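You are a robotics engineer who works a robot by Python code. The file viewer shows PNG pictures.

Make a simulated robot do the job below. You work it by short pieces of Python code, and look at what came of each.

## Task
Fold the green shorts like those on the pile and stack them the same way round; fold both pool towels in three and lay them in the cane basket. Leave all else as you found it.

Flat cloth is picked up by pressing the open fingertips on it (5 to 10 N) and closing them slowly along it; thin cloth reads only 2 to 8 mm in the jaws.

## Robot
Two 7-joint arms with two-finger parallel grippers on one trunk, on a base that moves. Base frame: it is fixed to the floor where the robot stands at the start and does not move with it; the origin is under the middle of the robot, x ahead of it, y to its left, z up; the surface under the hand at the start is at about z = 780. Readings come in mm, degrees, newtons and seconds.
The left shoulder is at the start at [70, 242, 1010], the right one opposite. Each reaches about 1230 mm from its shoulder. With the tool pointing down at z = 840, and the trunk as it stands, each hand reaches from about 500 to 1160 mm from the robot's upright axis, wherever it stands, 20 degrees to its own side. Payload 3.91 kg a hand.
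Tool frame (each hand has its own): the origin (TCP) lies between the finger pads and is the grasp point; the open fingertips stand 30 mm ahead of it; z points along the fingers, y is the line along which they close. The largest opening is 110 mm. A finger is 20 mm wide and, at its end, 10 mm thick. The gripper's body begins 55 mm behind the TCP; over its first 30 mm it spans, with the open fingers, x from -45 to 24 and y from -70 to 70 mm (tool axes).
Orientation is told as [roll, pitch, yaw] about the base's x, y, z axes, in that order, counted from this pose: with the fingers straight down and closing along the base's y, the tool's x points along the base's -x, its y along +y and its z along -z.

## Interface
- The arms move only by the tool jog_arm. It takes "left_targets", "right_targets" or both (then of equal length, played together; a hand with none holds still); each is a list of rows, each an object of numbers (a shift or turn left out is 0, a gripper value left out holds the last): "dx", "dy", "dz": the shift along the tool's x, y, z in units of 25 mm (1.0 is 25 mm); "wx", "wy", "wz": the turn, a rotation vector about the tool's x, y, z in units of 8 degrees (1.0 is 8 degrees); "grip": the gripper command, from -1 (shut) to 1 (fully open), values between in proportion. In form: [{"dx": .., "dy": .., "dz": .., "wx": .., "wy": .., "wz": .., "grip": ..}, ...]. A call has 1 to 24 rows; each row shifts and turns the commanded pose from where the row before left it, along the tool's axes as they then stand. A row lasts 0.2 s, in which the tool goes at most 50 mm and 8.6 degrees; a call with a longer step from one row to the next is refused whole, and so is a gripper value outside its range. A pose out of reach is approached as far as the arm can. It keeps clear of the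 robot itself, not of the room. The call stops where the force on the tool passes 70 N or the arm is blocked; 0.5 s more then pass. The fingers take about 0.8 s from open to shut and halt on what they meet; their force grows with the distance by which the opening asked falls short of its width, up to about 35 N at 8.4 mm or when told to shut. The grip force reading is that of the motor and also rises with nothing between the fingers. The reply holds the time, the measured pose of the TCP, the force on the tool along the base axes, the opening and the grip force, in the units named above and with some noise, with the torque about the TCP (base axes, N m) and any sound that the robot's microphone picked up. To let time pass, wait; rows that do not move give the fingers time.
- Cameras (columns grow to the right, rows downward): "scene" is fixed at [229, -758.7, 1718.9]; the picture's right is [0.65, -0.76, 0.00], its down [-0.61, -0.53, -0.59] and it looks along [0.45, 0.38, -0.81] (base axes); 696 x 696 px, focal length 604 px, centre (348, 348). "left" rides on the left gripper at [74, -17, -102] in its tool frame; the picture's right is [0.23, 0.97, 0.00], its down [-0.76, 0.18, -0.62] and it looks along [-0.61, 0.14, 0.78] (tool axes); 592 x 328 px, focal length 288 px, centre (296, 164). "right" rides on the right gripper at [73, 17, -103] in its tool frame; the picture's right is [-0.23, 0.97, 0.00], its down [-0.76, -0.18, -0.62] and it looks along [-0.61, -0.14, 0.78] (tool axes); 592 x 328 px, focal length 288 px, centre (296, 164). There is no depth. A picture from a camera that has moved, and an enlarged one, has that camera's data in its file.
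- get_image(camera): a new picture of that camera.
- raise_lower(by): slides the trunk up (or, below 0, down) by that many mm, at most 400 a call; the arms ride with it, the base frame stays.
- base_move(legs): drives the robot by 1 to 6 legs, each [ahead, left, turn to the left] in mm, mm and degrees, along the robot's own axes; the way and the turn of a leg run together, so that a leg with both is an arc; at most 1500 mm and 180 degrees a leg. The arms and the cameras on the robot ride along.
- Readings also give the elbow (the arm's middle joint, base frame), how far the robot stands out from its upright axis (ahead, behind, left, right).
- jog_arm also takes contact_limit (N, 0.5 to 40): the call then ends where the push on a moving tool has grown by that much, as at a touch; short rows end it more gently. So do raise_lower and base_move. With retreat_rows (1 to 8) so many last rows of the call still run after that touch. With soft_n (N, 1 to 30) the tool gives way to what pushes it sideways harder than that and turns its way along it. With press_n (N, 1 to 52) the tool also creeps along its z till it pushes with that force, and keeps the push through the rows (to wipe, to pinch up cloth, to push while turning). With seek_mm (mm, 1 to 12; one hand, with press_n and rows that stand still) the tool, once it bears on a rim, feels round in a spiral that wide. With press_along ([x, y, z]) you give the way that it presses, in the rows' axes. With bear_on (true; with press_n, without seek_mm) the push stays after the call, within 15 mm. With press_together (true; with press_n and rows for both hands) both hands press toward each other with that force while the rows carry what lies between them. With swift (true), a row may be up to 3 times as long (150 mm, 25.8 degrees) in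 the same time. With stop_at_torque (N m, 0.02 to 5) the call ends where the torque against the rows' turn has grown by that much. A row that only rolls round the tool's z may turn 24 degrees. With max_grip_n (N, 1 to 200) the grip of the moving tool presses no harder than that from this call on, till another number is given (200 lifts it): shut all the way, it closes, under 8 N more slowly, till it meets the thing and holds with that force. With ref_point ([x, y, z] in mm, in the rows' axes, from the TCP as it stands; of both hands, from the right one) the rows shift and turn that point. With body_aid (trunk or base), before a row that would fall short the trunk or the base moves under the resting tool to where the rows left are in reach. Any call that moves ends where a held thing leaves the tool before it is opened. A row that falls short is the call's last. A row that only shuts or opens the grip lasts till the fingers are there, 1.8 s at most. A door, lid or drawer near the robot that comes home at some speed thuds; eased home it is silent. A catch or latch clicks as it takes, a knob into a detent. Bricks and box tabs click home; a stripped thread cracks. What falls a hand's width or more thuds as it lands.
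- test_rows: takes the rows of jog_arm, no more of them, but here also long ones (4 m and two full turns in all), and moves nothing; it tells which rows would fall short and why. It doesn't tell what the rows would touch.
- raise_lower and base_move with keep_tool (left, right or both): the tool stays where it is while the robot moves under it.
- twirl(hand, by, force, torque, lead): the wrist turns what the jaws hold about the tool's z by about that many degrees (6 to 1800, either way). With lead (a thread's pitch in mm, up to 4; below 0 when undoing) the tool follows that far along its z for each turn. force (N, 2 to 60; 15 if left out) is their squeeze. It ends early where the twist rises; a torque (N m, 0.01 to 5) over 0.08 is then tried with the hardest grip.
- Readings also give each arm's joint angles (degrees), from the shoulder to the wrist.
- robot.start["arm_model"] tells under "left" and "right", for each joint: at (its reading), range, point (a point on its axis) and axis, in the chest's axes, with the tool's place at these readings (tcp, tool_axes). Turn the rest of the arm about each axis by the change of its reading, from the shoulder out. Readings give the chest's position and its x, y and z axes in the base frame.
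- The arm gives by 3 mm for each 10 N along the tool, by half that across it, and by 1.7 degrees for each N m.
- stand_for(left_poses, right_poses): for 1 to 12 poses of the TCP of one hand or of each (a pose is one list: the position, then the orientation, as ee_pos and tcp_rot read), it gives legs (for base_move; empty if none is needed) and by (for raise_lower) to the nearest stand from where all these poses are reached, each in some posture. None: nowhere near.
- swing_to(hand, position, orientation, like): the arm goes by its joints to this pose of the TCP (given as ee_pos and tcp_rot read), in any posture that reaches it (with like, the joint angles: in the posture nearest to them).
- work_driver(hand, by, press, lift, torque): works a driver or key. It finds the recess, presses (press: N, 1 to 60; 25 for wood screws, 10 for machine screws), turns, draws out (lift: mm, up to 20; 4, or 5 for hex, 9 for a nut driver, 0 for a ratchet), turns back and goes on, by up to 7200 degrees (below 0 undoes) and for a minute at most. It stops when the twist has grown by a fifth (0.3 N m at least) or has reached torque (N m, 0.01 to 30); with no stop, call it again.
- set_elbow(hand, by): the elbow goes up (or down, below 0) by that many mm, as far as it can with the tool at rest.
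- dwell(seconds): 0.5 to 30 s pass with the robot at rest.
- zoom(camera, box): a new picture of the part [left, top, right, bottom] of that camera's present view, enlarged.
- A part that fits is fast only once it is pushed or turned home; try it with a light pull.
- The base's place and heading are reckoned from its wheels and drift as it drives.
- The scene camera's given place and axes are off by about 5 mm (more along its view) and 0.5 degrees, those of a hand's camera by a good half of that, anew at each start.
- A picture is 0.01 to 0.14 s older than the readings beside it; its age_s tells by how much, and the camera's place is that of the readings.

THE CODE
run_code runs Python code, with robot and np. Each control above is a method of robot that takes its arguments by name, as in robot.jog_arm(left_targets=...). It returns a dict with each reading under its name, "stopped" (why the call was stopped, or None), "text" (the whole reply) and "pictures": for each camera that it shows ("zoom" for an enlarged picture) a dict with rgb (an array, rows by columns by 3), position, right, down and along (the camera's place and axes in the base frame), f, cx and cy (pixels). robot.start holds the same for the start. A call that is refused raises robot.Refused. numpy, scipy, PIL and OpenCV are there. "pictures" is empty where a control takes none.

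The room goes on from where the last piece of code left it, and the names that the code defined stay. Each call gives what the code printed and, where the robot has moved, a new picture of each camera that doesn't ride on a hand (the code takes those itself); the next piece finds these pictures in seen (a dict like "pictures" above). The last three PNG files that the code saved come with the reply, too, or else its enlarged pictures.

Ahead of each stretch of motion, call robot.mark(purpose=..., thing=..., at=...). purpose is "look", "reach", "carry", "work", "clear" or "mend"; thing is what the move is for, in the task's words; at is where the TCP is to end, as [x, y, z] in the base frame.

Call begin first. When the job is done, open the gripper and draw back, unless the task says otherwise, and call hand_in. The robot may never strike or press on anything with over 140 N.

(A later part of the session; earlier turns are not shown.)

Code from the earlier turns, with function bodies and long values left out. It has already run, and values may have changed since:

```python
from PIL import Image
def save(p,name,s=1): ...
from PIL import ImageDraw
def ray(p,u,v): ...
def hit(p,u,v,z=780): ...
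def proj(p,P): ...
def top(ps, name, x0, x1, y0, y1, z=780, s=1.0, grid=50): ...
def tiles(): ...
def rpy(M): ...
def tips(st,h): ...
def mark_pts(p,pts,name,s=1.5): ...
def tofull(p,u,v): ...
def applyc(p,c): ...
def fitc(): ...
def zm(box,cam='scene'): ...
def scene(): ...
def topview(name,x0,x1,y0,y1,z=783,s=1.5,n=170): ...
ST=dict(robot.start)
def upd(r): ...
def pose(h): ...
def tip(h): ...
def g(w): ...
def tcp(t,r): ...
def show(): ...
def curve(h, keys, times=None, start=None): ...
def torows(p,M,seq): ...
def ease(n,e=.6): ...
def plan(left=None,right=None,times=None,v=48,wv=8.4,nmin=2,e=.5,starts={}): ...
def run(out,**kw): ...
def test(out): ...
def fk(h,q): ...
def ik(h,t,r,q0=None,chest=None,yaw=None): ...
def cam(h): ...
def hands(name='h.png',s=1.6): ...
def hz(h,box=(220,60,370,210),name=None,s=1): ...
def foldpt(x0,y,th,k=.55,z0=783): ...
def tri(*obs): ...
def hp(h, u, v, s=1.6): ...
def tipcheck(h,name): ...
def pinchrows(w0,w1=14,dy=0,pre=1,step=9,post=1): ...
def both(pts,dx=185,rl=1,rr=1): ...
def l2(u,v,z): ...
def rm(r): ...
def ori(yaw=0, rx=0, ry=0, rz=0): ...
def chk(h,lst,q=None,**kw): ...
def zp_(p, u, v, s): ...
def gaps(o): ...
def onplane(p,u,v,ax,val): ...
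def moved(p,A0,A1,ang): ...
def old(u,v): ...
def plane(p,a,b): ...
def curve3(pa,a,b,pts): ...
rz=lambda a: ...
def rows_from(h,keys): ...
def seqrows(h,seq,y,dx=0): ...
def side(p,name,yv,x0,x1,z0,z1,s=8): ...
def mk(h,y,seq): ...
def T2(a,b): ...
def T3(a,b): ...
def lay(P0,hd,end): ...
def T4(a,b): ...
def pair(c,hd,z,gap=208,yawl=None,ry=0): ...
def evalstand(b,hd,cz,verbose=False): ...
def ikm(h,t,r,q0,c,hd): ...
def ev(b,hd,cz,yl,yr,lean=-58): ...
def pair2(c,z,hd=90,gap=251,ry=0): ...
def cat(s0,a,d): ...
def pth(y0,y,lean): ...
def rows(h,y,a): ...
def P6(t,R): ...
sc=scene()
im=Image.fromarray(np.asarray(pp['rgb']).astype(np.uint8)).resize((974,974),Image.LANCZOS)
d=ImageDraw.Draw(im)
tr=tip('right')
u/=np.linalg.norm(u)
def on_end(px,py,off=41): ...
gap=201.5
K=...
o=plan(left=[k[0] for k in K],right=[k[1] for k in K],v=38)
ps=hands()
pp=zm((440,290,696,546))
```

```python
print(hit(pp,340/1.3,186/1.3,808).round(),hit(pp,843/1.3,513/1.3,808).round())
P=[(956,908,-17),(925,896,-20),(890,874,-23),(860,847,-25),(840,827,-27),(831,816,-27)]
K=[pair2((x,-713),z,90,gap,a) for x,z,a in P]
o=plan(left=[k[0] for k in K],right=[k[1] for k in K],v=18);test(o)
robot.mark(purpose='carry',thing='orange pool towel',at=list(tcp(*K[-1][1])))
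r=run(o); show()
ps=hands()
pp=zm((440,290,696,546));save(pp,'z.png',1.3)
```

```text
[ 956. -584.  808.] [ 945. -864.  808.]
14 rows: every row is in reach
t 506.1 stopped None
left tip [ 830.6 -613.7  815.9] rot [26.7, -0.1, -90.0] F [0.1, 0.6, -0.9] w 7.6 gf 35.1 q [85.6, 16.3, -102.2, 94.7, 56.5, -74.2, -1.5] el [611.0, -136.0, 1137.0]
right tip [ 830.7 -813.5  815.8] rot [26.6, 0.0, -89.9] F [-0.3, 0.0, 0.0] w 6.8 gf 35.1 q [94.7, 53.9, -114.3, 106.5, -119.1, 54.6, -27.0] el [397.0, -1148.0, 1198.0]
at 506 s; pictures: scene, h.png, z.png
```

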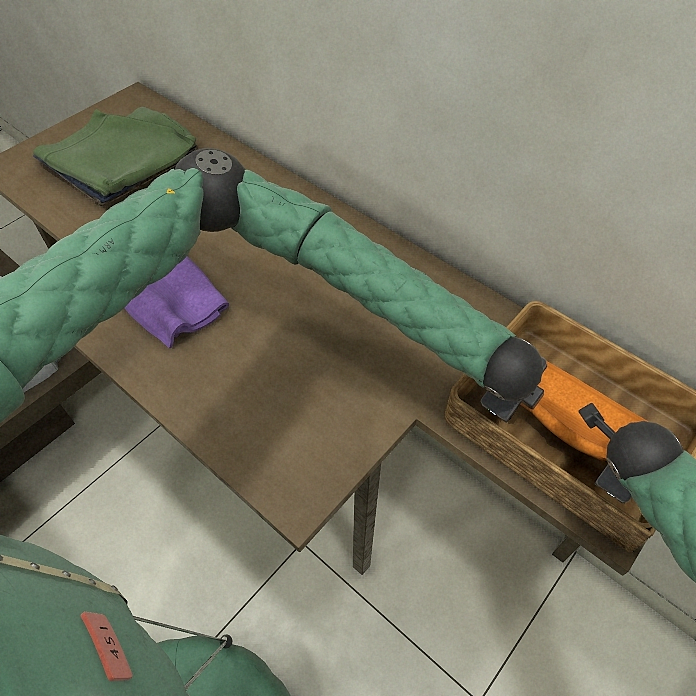

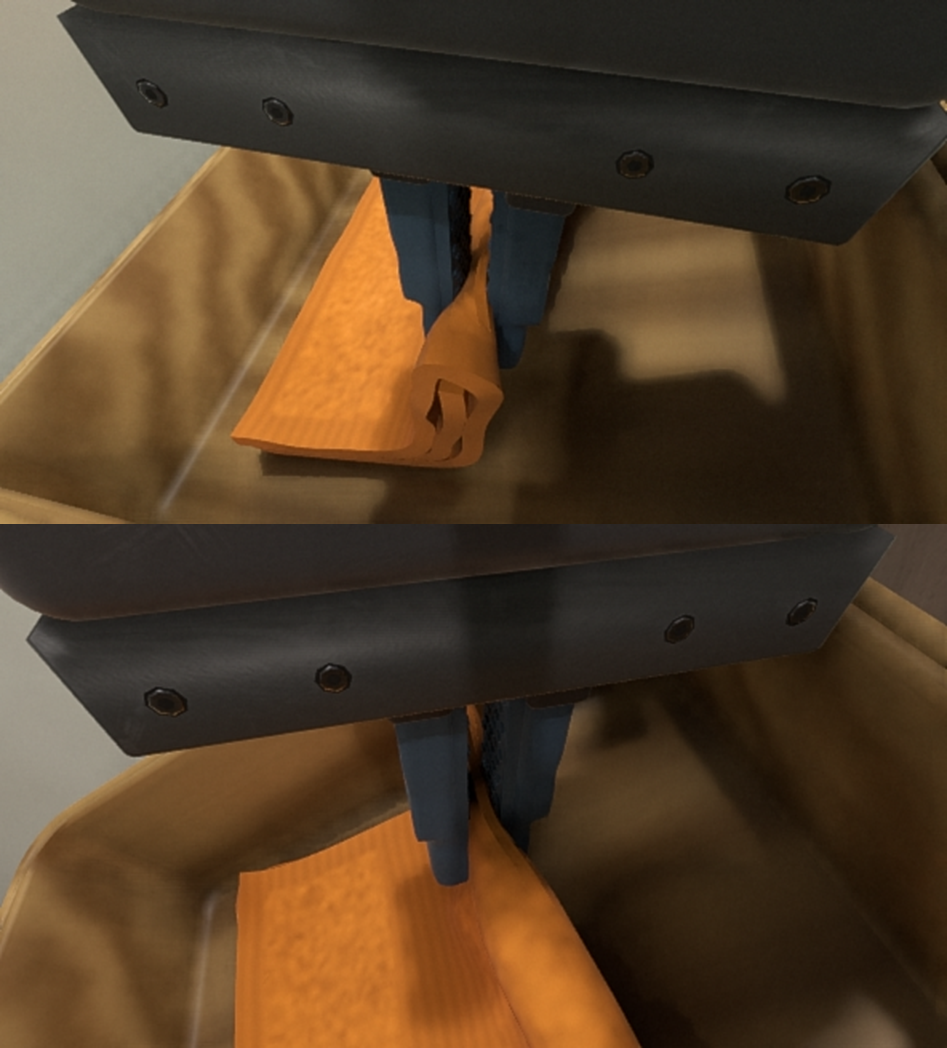

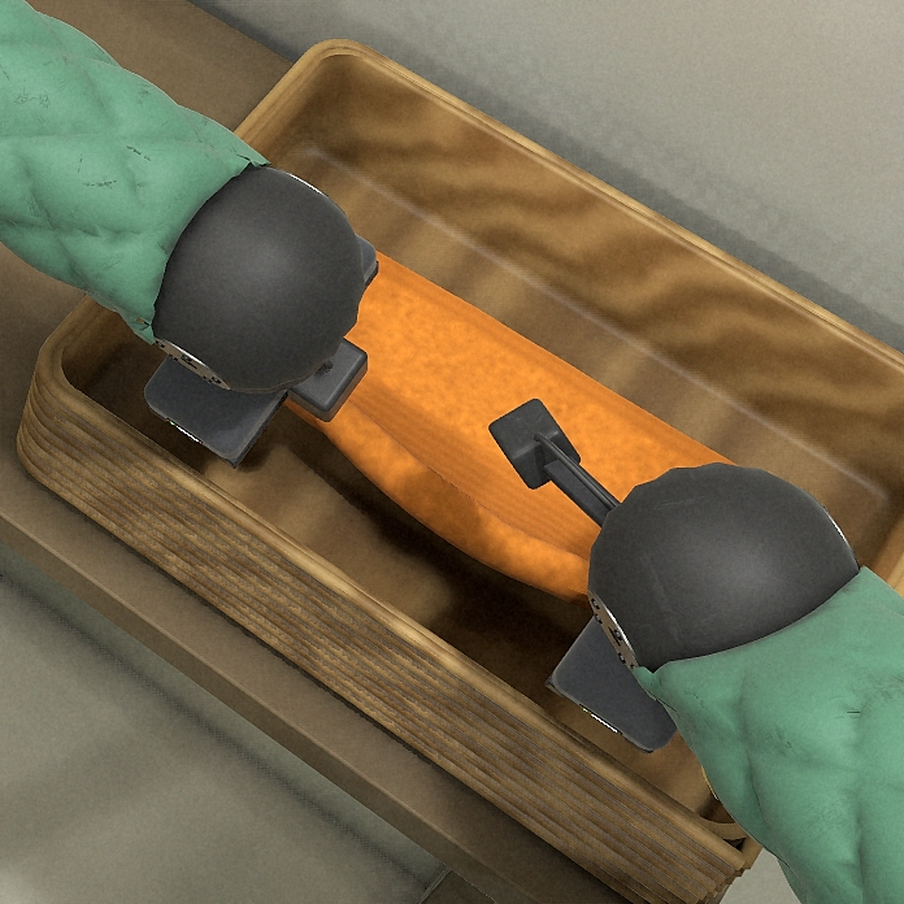

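```python
robot.mark(purpose='clear',thing='orange pool towel',at=list(tcp((780,-813.5,925),ori(-90,0,-18))))
S=[(831,816,-27,30),(831,816,-27,40),(828,817,-27,40),(820,820,-26,40),(807,826,-25,40),(795,839,-24,40),(787,864,-22,40),(783,897,-20,40),(780,925,-18,40)]
o={'left':seqrows('left',S,-612.5),'right':seqrows('right',S,-813.5)};test(o)
r=run(o); show()
ps=hands()
pp=zm((440,290,696,546));save(pp,'z.png',1.3)
```

```text
9 rows: every row is in reach
t 509.2 stopped None
left tip [ 778.9 -611.9  925.1] rot [18.2, -0.1, -90.1] F [-0.5, 0.8, -0.9] w 40.3 gf 0.1 q [91.0, 18.3, -96.1, 100.4, 71.0, -82.2, -3.9] el [609.0, -118.0, 1193.0]
right tip [ 778.  -812.8  924.7] rot [18.1, 0.0, -90.3] F [-0.2, -0.2, -0.3] w 40.0 gf 0.1 q [104.2, 57.2, -113.0, 112.3, -103.1, 66.1, -33.1] el [366.0, -1166.0, 1253.0]
at 509 s; pictures: scene, h.png, z.png
```

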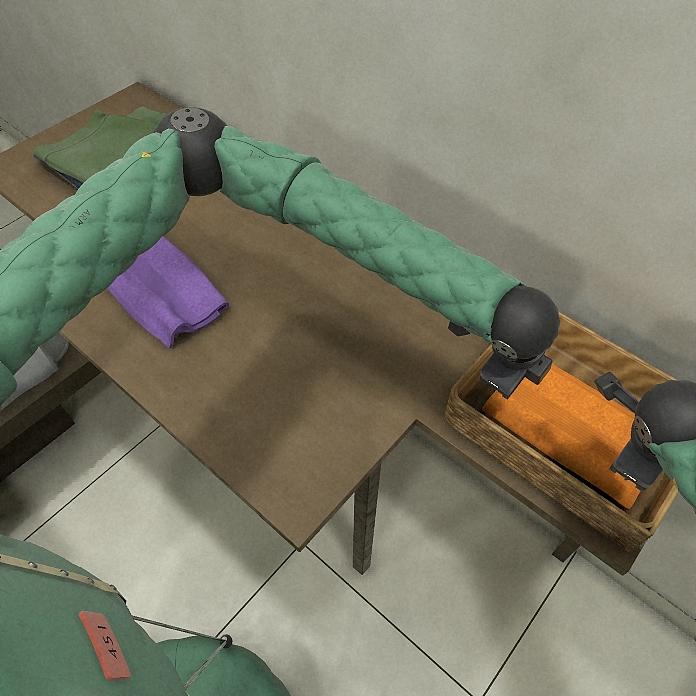

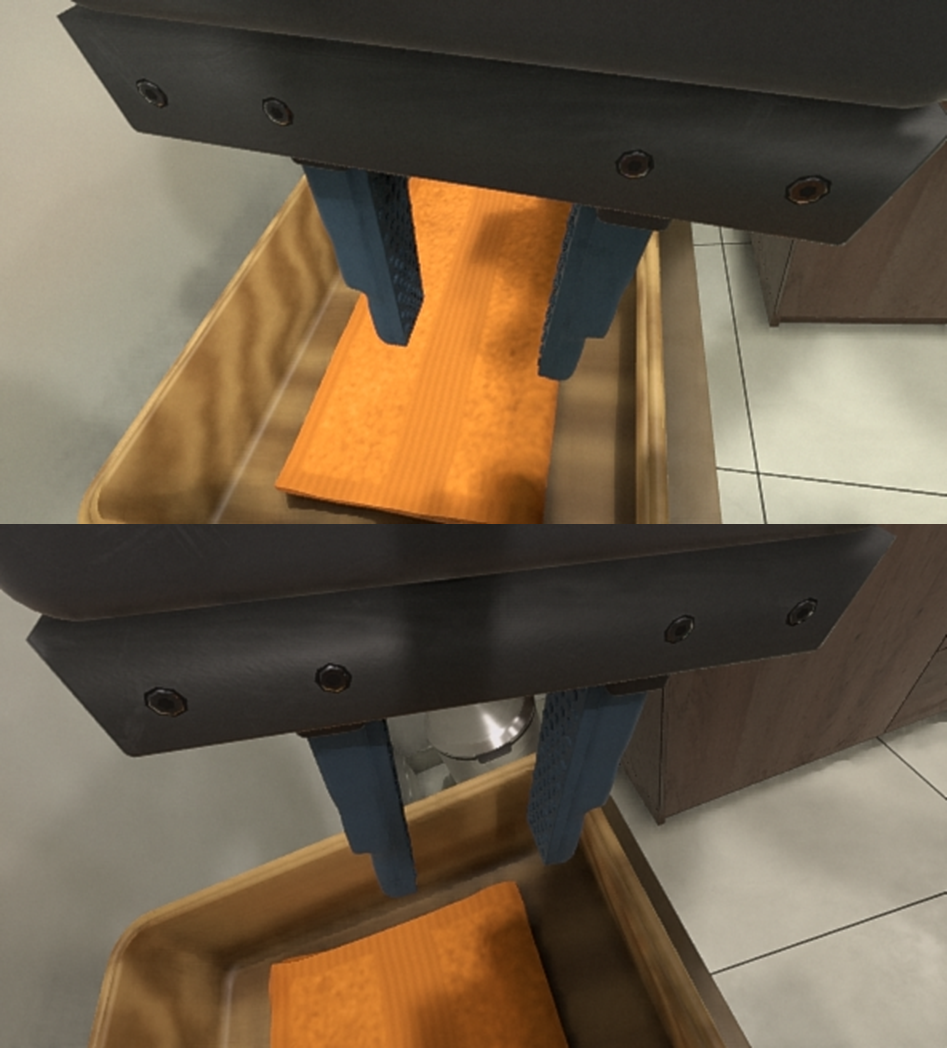

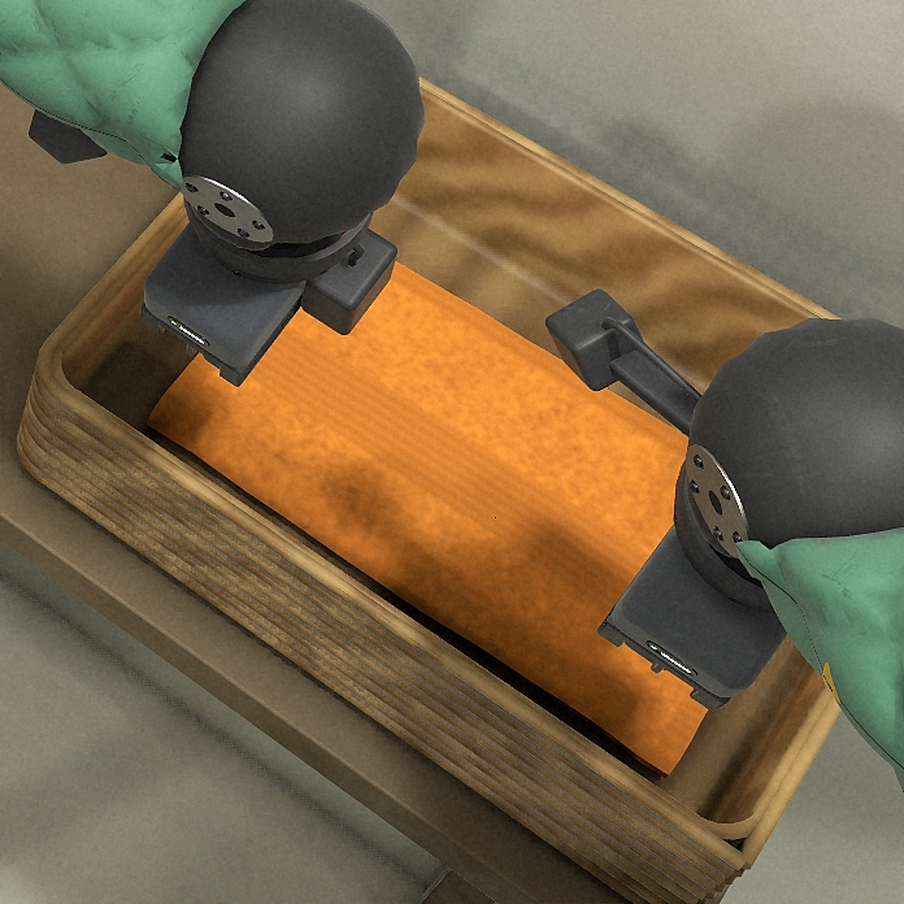

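```python
for B in [(-259,-491,8.1),(-230,-470,12),(-200,-450,15)]:
    print(B)
    for h,lst,q in(('left',[((630,150,795),0),((430,-165,795),0),((400,-132,785),-62)],[84,36,-97,82,86,-77,-51]),('right',[((615,-20,795),0),((430,-335,795),0),((400,-384,785),-58),((800,-384,856),-15),((640,-384,807),15)],[90,19,-107,81,-88,73,-20])):
        for t,a in lst:
            q,e,pts=ik(h,t,ori(-90,0,a),q,chest=(B[0]+4,B[1]+4,1183),yaw=B[2]);print('  ',h,t,round(e,1),q.round(),pts[3].round())
```

```text
(-259, -491, 8.1)
   left (630, 150, 795) 0.0 [ 81.  42. -95.  55.  91. -78. -85.] [ 141.  153. 1120.]
   left (430, -165, 795) 0.0 [ 80.  49. -96. 106.  80. -79. -39.] [  94.  192. 1117.]
   left (400, -132, 785) 0.0 [ 56.  64. -90. 126.  -7. -55.  -1.] [ -71.  258. 1035.]
   right (615, -20, 795) 18.3 [ 78. -23. -90.  21. -98.  80. -37.] [ 275. -409. 1091.]
   right (430, -335, 795) 0.0 [  77.   23.  -93.  100. -103.   84.   -4.] [ 359. -827. 1073.]
   right (400, -384, 785) 0.0 [  83.   21. -119.  121. -164.   97.   32.] [ 369. -812. 1108.]
   right (800, -384, 856) 0.0 [  79.   12.  -82.   51. -112.   78.  -42.] [ 374. -722. 1093.]
   right (640, -384, 807) 0.0 [ 74.  16. -79.  61. -94.  97. -37.] [ 363. -756. 1047.]
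(-230, -470, 12)
   left (630, 150, 795) 0.0 [ 82.  40. -96.  60.  90. -78. -82.] [ 142.  185. 1121.]
   left (430, -165, 795) 0.0 [ 80.  44. -97. 108.  79. -79. -36.] [ 112.  209. 1113.]
   left (400, -132, 785) 0.0 [ 57.  59. -92. 128.  -7. -58.  -2.] [ -58.  274. 1016.]
   right (615, -20, 795) 0.0 [  83.  -12. -104.   39.  -84.   77.  -27.] [ 359. -438. 1119.]
   right (430, -335, 795) 0.0 [  89.   29. -108.  108.  -96.   73.    2.] [ 413. -811. 1168.]
   right (400, -384, 785) 0.0 [  85.   25. -124.  127. -164.  100.   38.] [ 416. -783. 1126.]
   right (800, -384, 856) 0.0 [  81.   23.  -87.   65. -109.   77.  -35.] [ 417. -761. 1109.]
   right (640, -384, 807) 0.0 [ 76.  26. -85.  72. -89.  93. -32.] [ 405. -788. 1067.]
(-200, -450, 15)
   left (630, 150, 795) 0.0 [ 82.  39. -96.  66.  89. -78. -78.] [ 146.  217. 1123.]
   left (430, -165, 795) 0.0 [ 80.  40. -98. 111.  78. -80. -33.] [ 132.  226. 1110.]
   left (400, -132, 785) 0.0 [ 57.  56. -94. 130.  -8. -62.  -2.] [ -39.  289. 1004.]
   right (615, -20, 795) 0.0 [  85.   -2. -105.   55.  -85.   76.  -18.] [ 429. -469. 1135.]
   right (430, -335, 795) 0.0 [  90.   34. -110.  115.  -98.   72.    7.] [ 449. -809. 1174.]
   right (400, -384, 785) 0.0 [  87.   27. -128.  132. -164.  104.   43.] [ 459. -751. 1136.]
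   right (800, -384, 856) 0.0 [  83.   32.  -92.   75. -107.   76.  -29.] [ 451. -786. 1129.]
   right (640, -384, 807) 0.0 [ 78.  34. -90.  82. -85.  89. -28.] [ 440. -808. 1090.]
at 509 s; pictures: none, as the robot has not moved
```

```python
robot.mark(purpose='reach',thing='purple pool towel',at=[600,-590,955])
r=upd(robot.base_move(legs=[[-228,32,14.8]])); show()
print(ST['robot x, y, heading'],ST['chest position'],ST['stands out'])
pp=zm((80,210,250,380));save(pp,'z.png',1.3);top(pp,'t.png',470,730,-130,270,z=795,s=2.2)
```

```text
t 511.6 stopped None
left tip [ 554.3 -401.   926. ] rot [18.2, -0.1, -75.3] F [-0.2, 0.3, -0.5] w 40.3 gf 0.0 q [91.0, 18.2, -96.1, 100.3, 71.1, -82.3, -3.9] el [265.0, 33.0, 1193.0]
right tip [ 604.8 -595.3  925.5] rot [18.2, 0.0, -75.6] F [-0.4, 0.2, 0.1] w 40.0 gf 0.1 q [104.2, 57.1, -112.9, 112.2, -103.1, 66.1, -33.2] el [296.0, -1042.0, 1253.0]
[-231.0, -467.4, 12.9] [-219.7, -467.6, 1187.3] [820.0, 270.0, 450.0, 780.0]
at 512 s; pictures: scene, z.png, t.png
```

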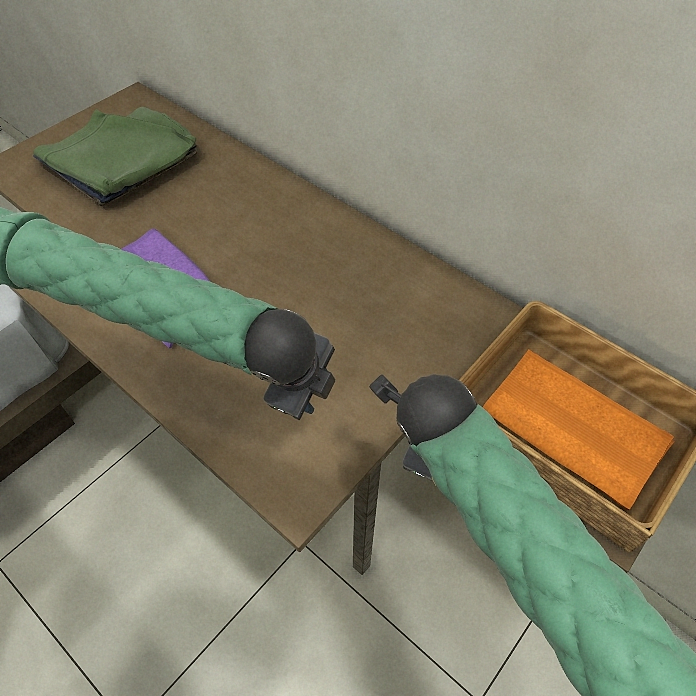

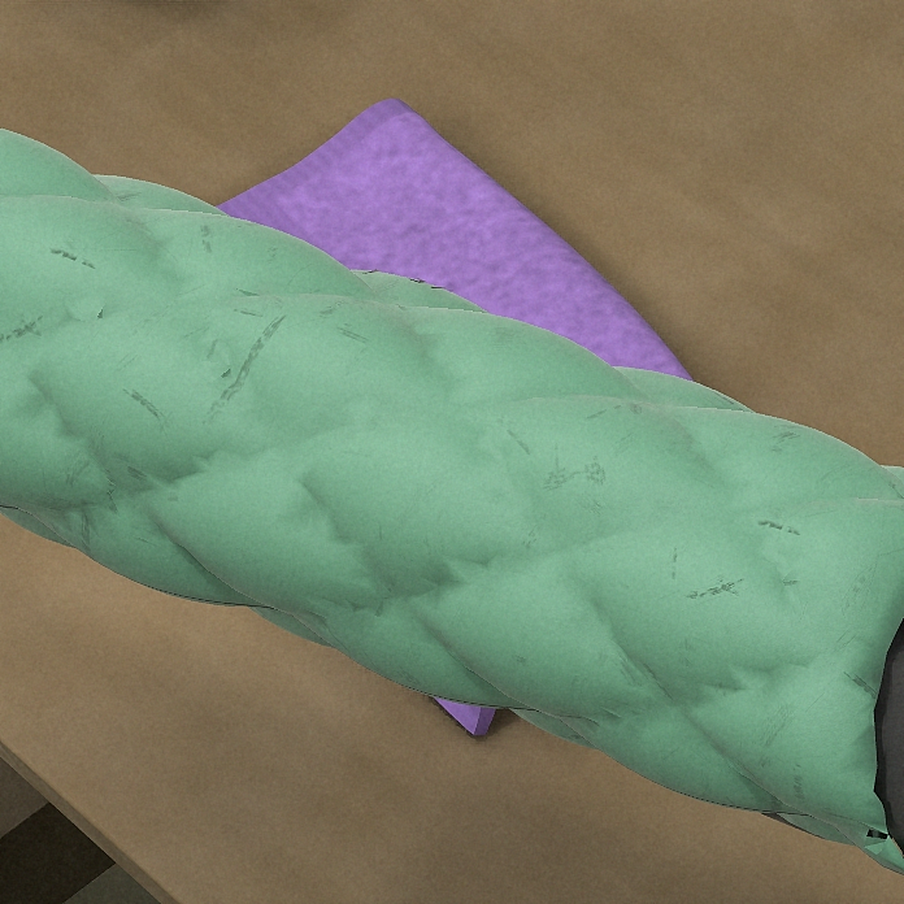

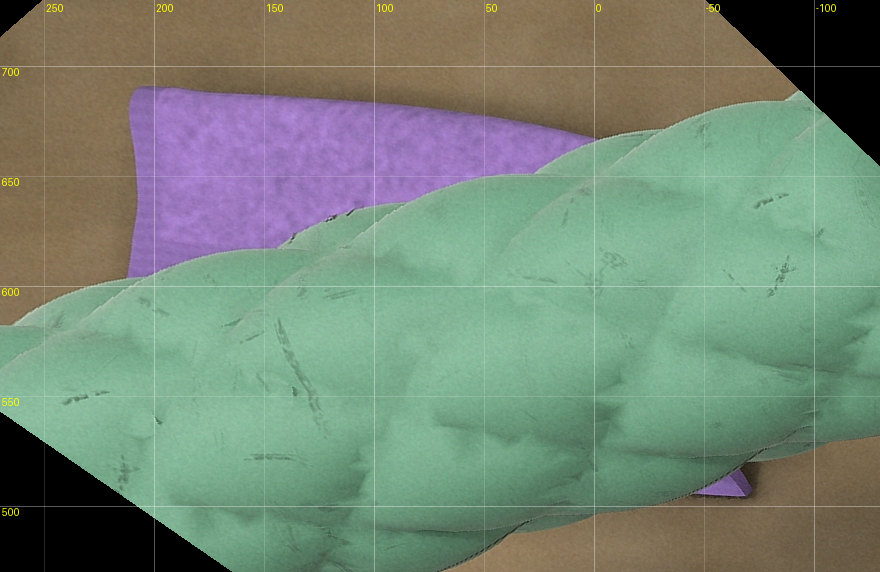

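```python
pb=zm((430,290,696,556));top(pb,'b1.png',720,1020,-920,-520,z=803,s=2);save(pb,'z.png',1.3)
top(sc,'t.png',470,730,-130,270,z=790,s=2.2)
```

```text
at 512 s; pictures: b1.png, z.png, t.png
```

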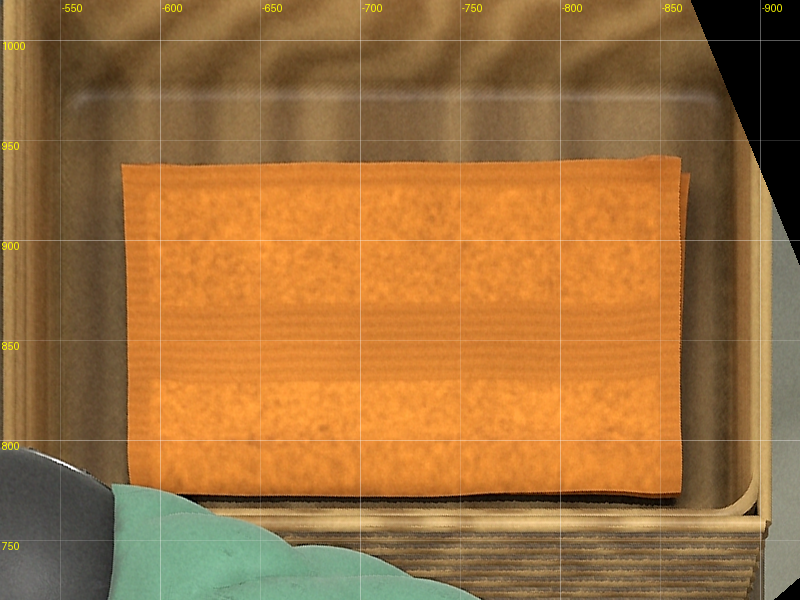

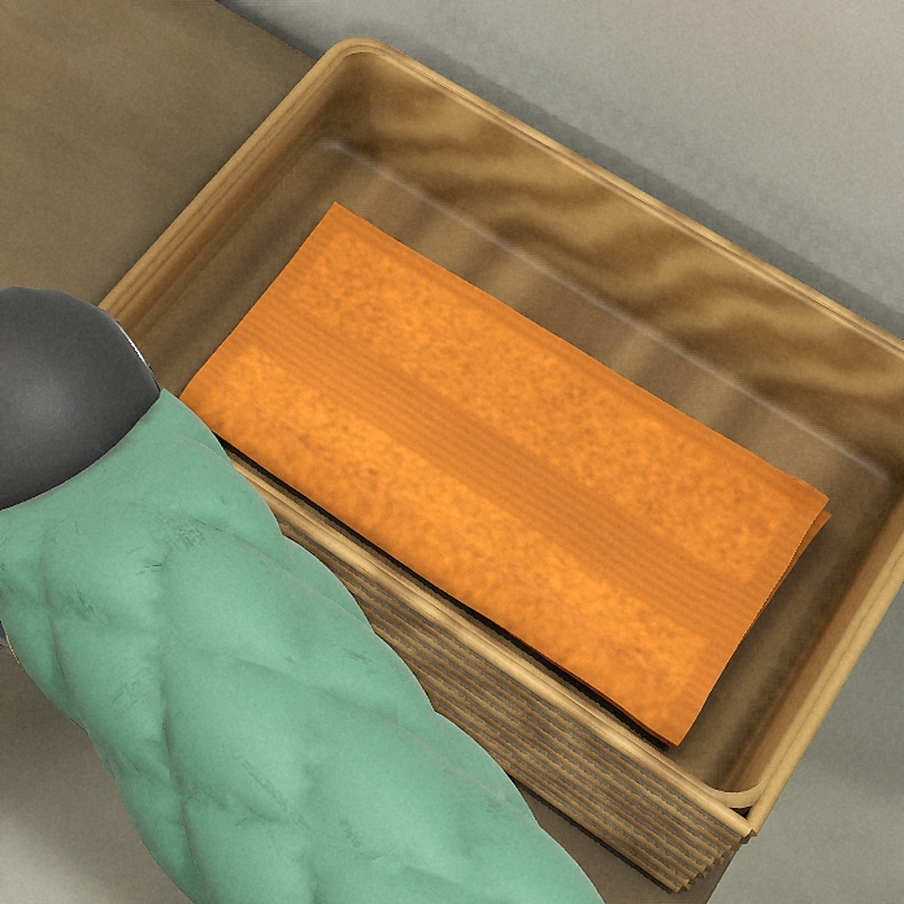

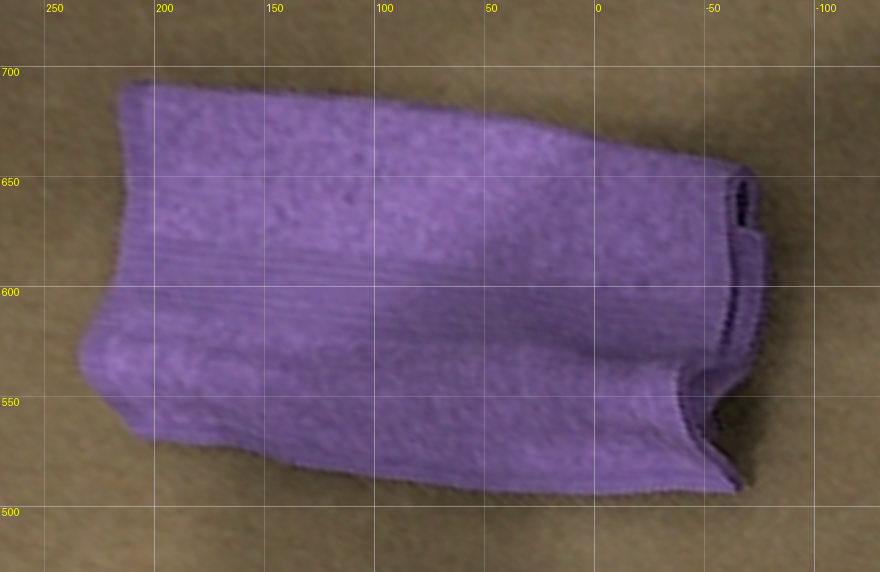

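```python
robot.mark(purpose='reach',thing='purple pool towel',at=list(tcp((600,-22,803),ori(-90))))
o=plan(left=[((590,-100,905),ori(-90,0,-8,7),34),((622,120,860),ori(-90,0,-1,1),28),((627,160,803),ori(-90),28)],
       right=[((600,-290,905),ori(-90,0,-8,7),34),((600,-62,860),ori(-90,0,-1,1),28),((600,-22,803),ori(-90),28)],v=48)
test(o);gaps(o)
```

```text
18 rows: every row is in reach
[200. 199. 197. 196. 194. 193. 191. 190. 189. 187. 186. 185. 185. 184.
 184. 184. 184. 184.]
at 512 s; pictures: scene
```

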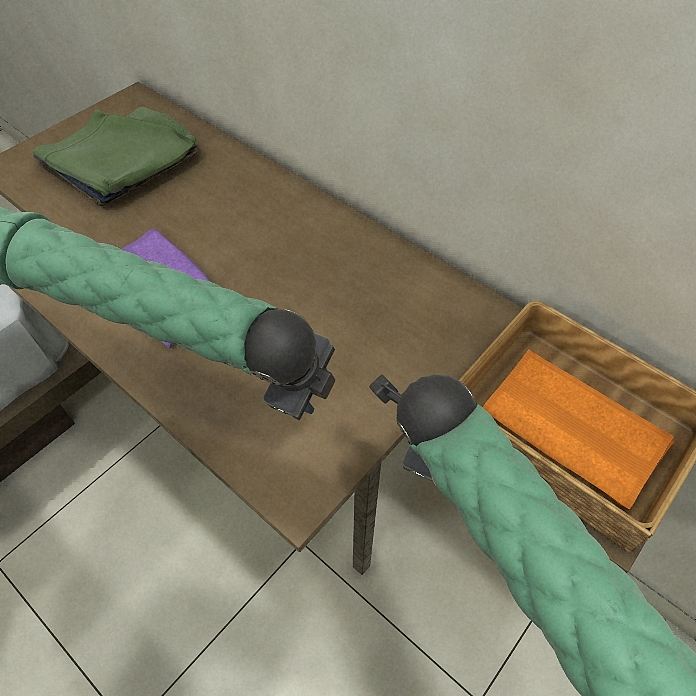

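```python
r=run(o); show()
ps=hands()
```

```text
t 516.3 stopped None
left tip [627.9 160.9 801.9] rot [-0.1, 0.1, -89.9] F [-0.4, 0.4, -0.5] w 28.4 gf 0.0 q [83.0, 41.0, -95.2, 63.4, 89.0, -78.4, -80.1] el [128.0, 199.0, 1133.0]
right tip [599.9 -21.  801.6] rot [-0.1, 0.0, -89.7] F [0.2, 0.0, -0.3] w 28.1 gf 0.1 q [86.6, -6.9, -105.3, 50.4, -83.4, 75.8, -20.4] el [386.0, -472.0, 1148.0]
at 516 s; pictures: scene, h.png
```

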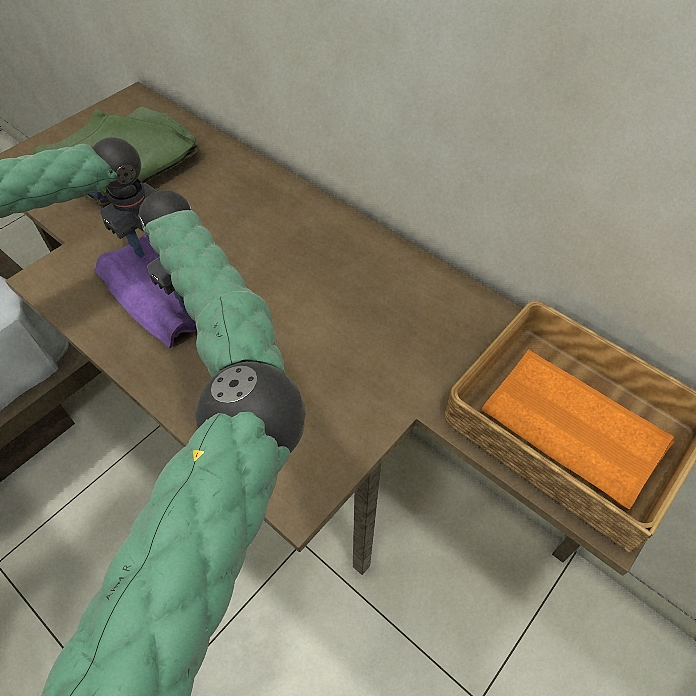

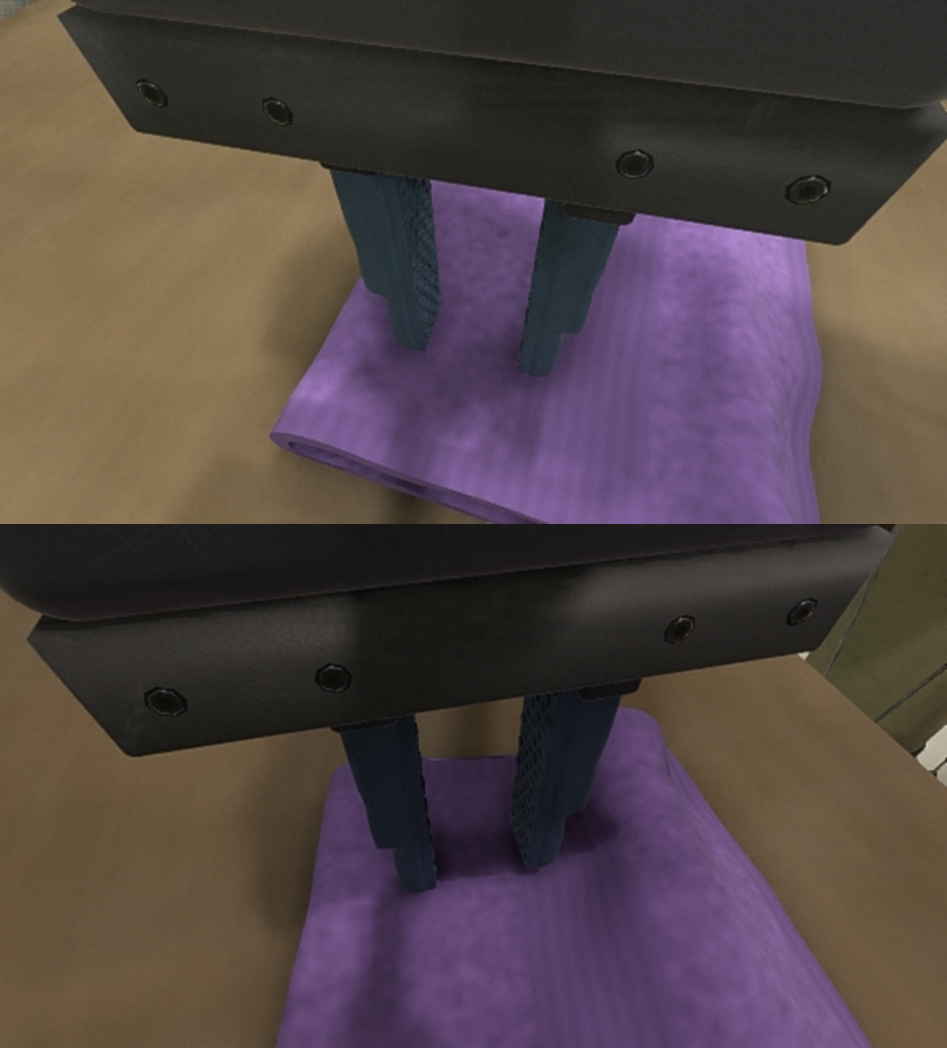

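```python
robot.mark(purpose='work',thing='purple pool towel',at=list(tcp((472,-311,792),ori(-90))))
pr=np.array([.03,.06,.085,.1,.105,.11,.11,.105,.1,.085,.07,.04]);pr/=pr.sum()
def drag(h,d):
    M=pose(h)[1];e=M.T@np.array([d[0],d[1],0])/25
    return [{}]*5+[{'dx':float(e[0]*k),'dy':float(e[1]*k)} for k in pr]
r=upd(robot.jog_arm(left_targets=drag('left',(-152,-289)),right_targets=drag('right',(-128,-290)),press_n=5)); show()
pp=zm((90,310,330,550));save(pp,'z.png',1.3);top(pp,'t.png',320,620,-440,-10,z=788,s=2)
ps=hands()
```

```text
t 520.2 stopped None
left tip [ 475.9 -126.8  790.2] rot [0.1, 0.3, -89.9] F [0.6, 2.0, 5.2] w 28.4 gf 0.1 q [79.0, 42.9, -94.0, 102.6, 78.7, -80.6, -41.8] el [110.0, 209.0, 1106.0]
right tip [ 470.1 -310.7  790.2] rot [0.1, 0.2, -89.7] F [0.9, 2.3, 5.2] w 27.7 gf 0.1 q [91.6, 26.8, -110.8, 103.7, -94.2, 69.8, 0.2] el [425.0, -784.1, 1189.0]
at 520 s; pictures: scene, z.png, t.png, h.png
```

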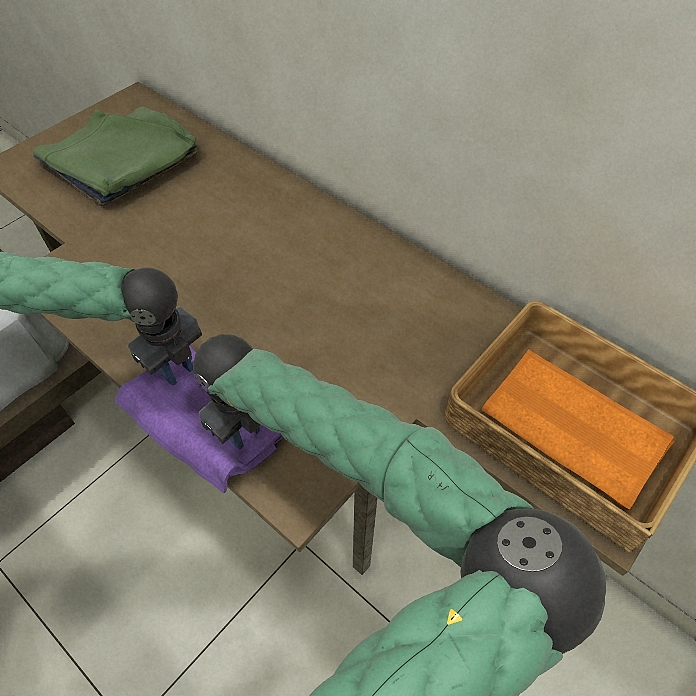

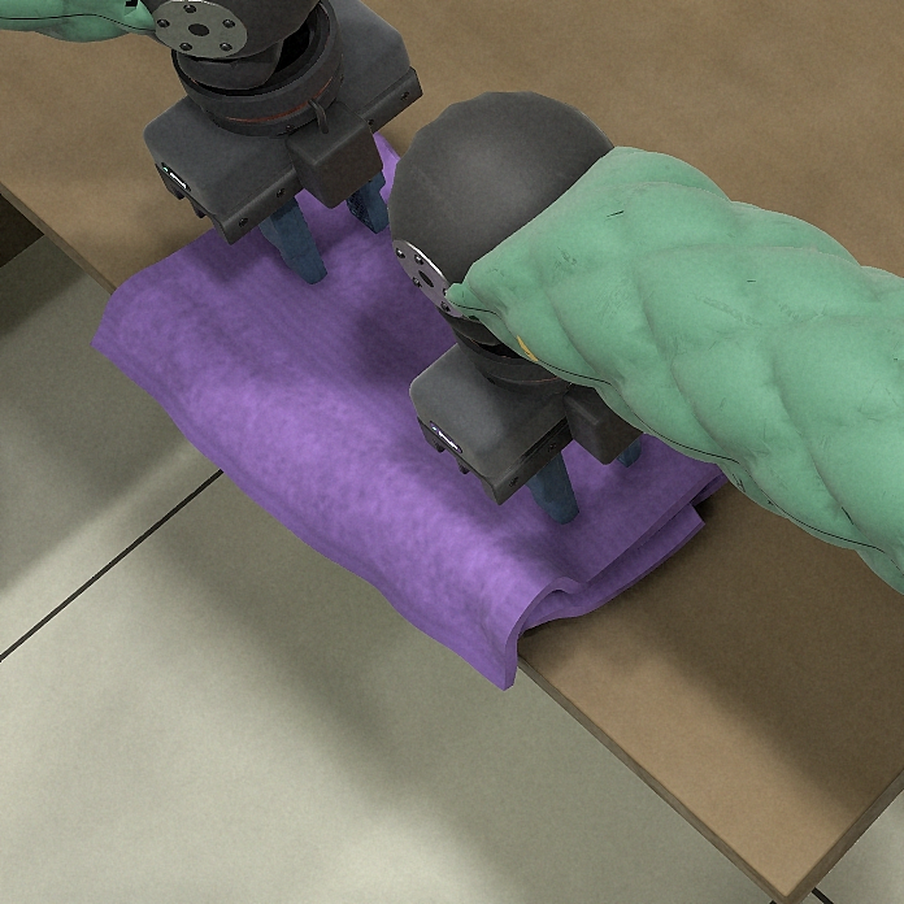

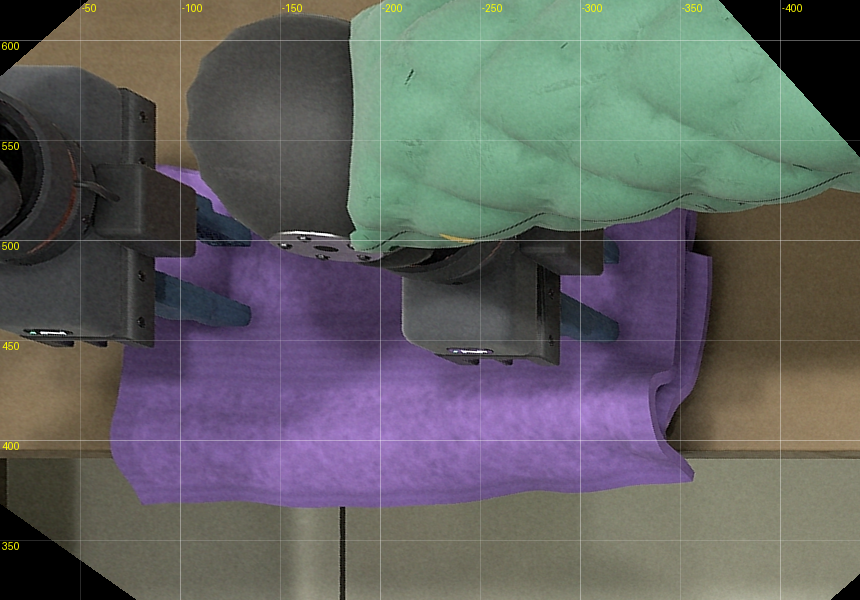

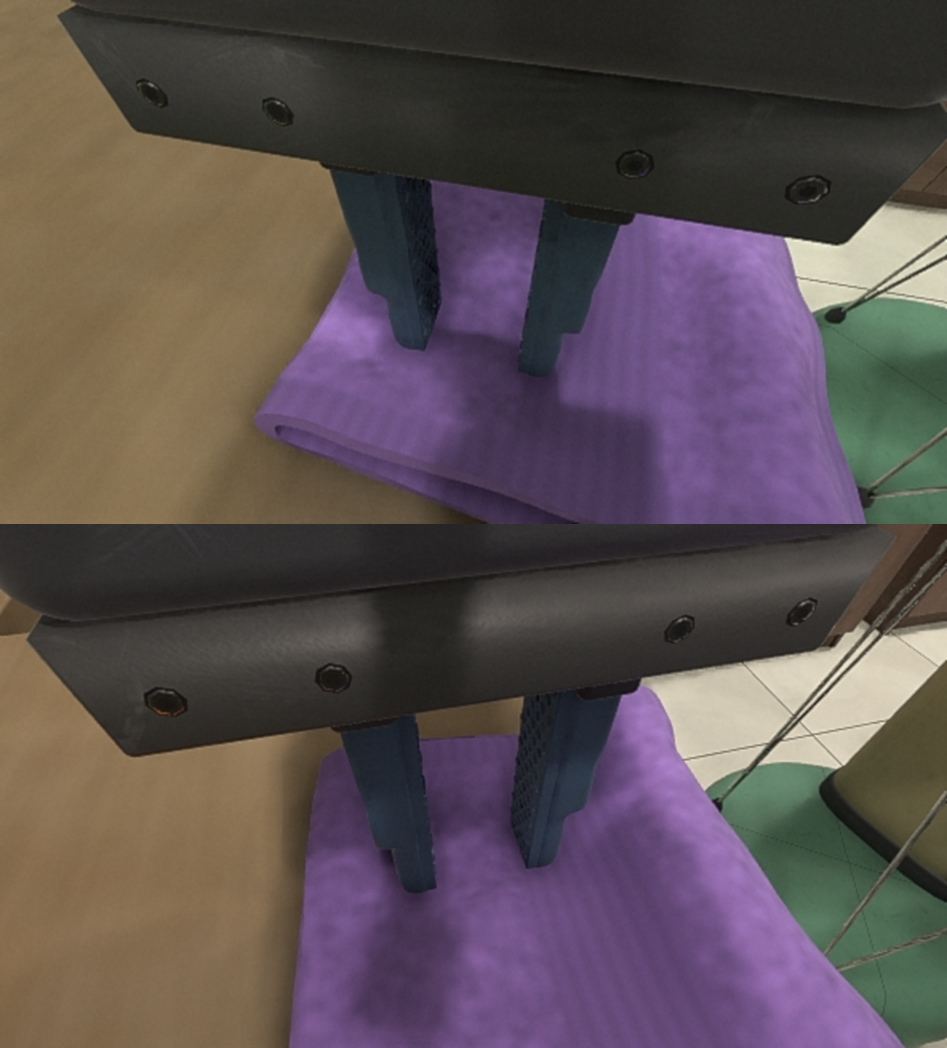

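```python
pz=zm((205,435,285,515));a=np.asarray(pz['rgb']).astype(float);Image.fromarray((255*(a/255)**.65).astype(np.uint8)).resize((974,974),Image.LANCZOS).save('z.png')
```

```text
at 520 s; pictures: z.png
```

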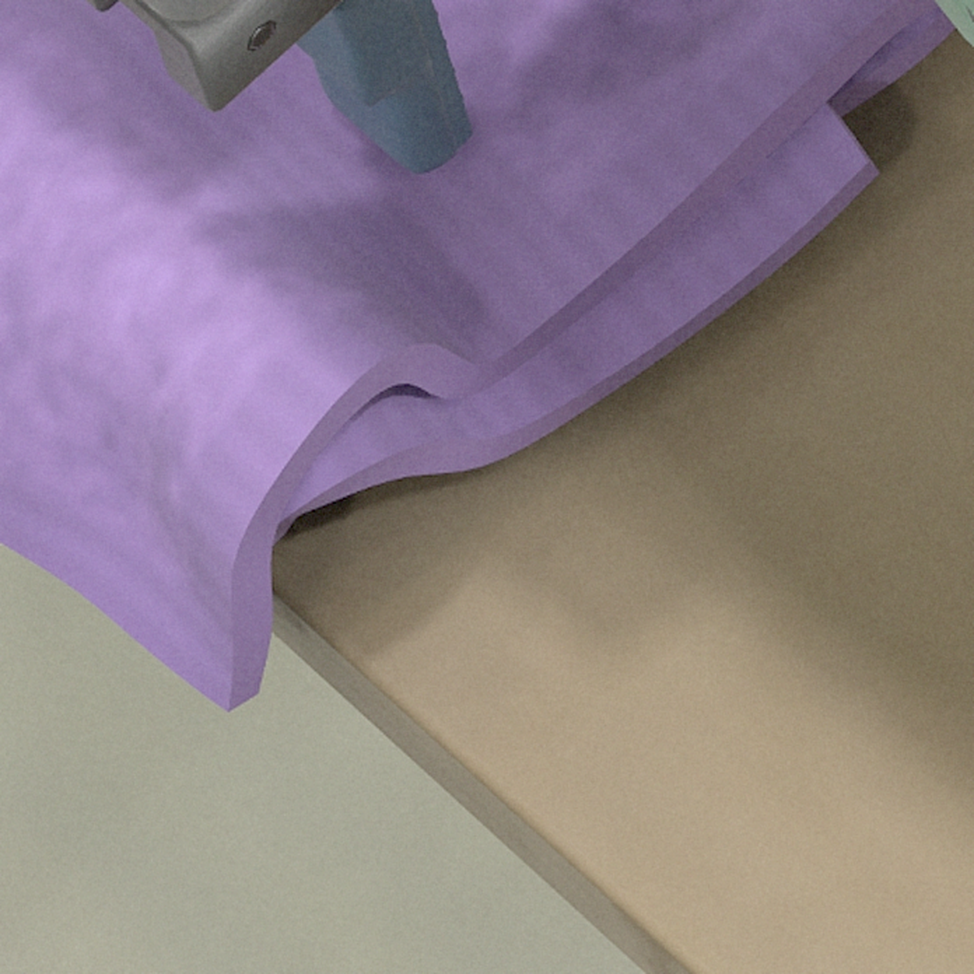

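```python
robot.mark(purpose='reach',thing='purple pool towel',at=list(tcp((345,-340,785),ori(-90,0,-58))))
def pth(x0,y0,y,lean):
    return [((x0-2,y0,818),ori(-90,0,-3),30),((420,(y0+y)/2,848),ori(-90,0,-22),40),((356,y,828),ori(-90,0,-45),56),((342,y,787),ori(-90,0,lean),62)]
o=plan(left=pth(476,-127,-90,-62),right=pth(470,-311,-338,-58),v=30)
test(o)
r=run(o); show()
pp=zm((90,310,330,550));save(pp,'z.png',1.3);top(pp,'t.png',320,620,-440,-10,z=788,s=2)
ps=hands()
```

```text
11 rows: every row is in reach
t 522.9 stopped None
left tip [341.4 -90.8 784.9] rot [62.0, -0.3, -90.1] F [-0.2, 0.9, -0.5] w 62.3 gf 0.0 q [54.8, 66.7, -93.2, 133.7, -12.0, -56.1, -0.1] el [-129.0, 300.0, 1043.0]
right tip [ 341.9 -338.1  785.5] rot [58.0, -0.3, -90.0] F [-0.3, -1.0, -0.5] w 61.9 gf 0.0 q [91.8, 12.0, -130.6, 129.1, -153.7, 105.1, 53.0] el [432.0, -651.0, 1180.0]
at 523 s; pictures: scene, z.png, t.png, h.png
```

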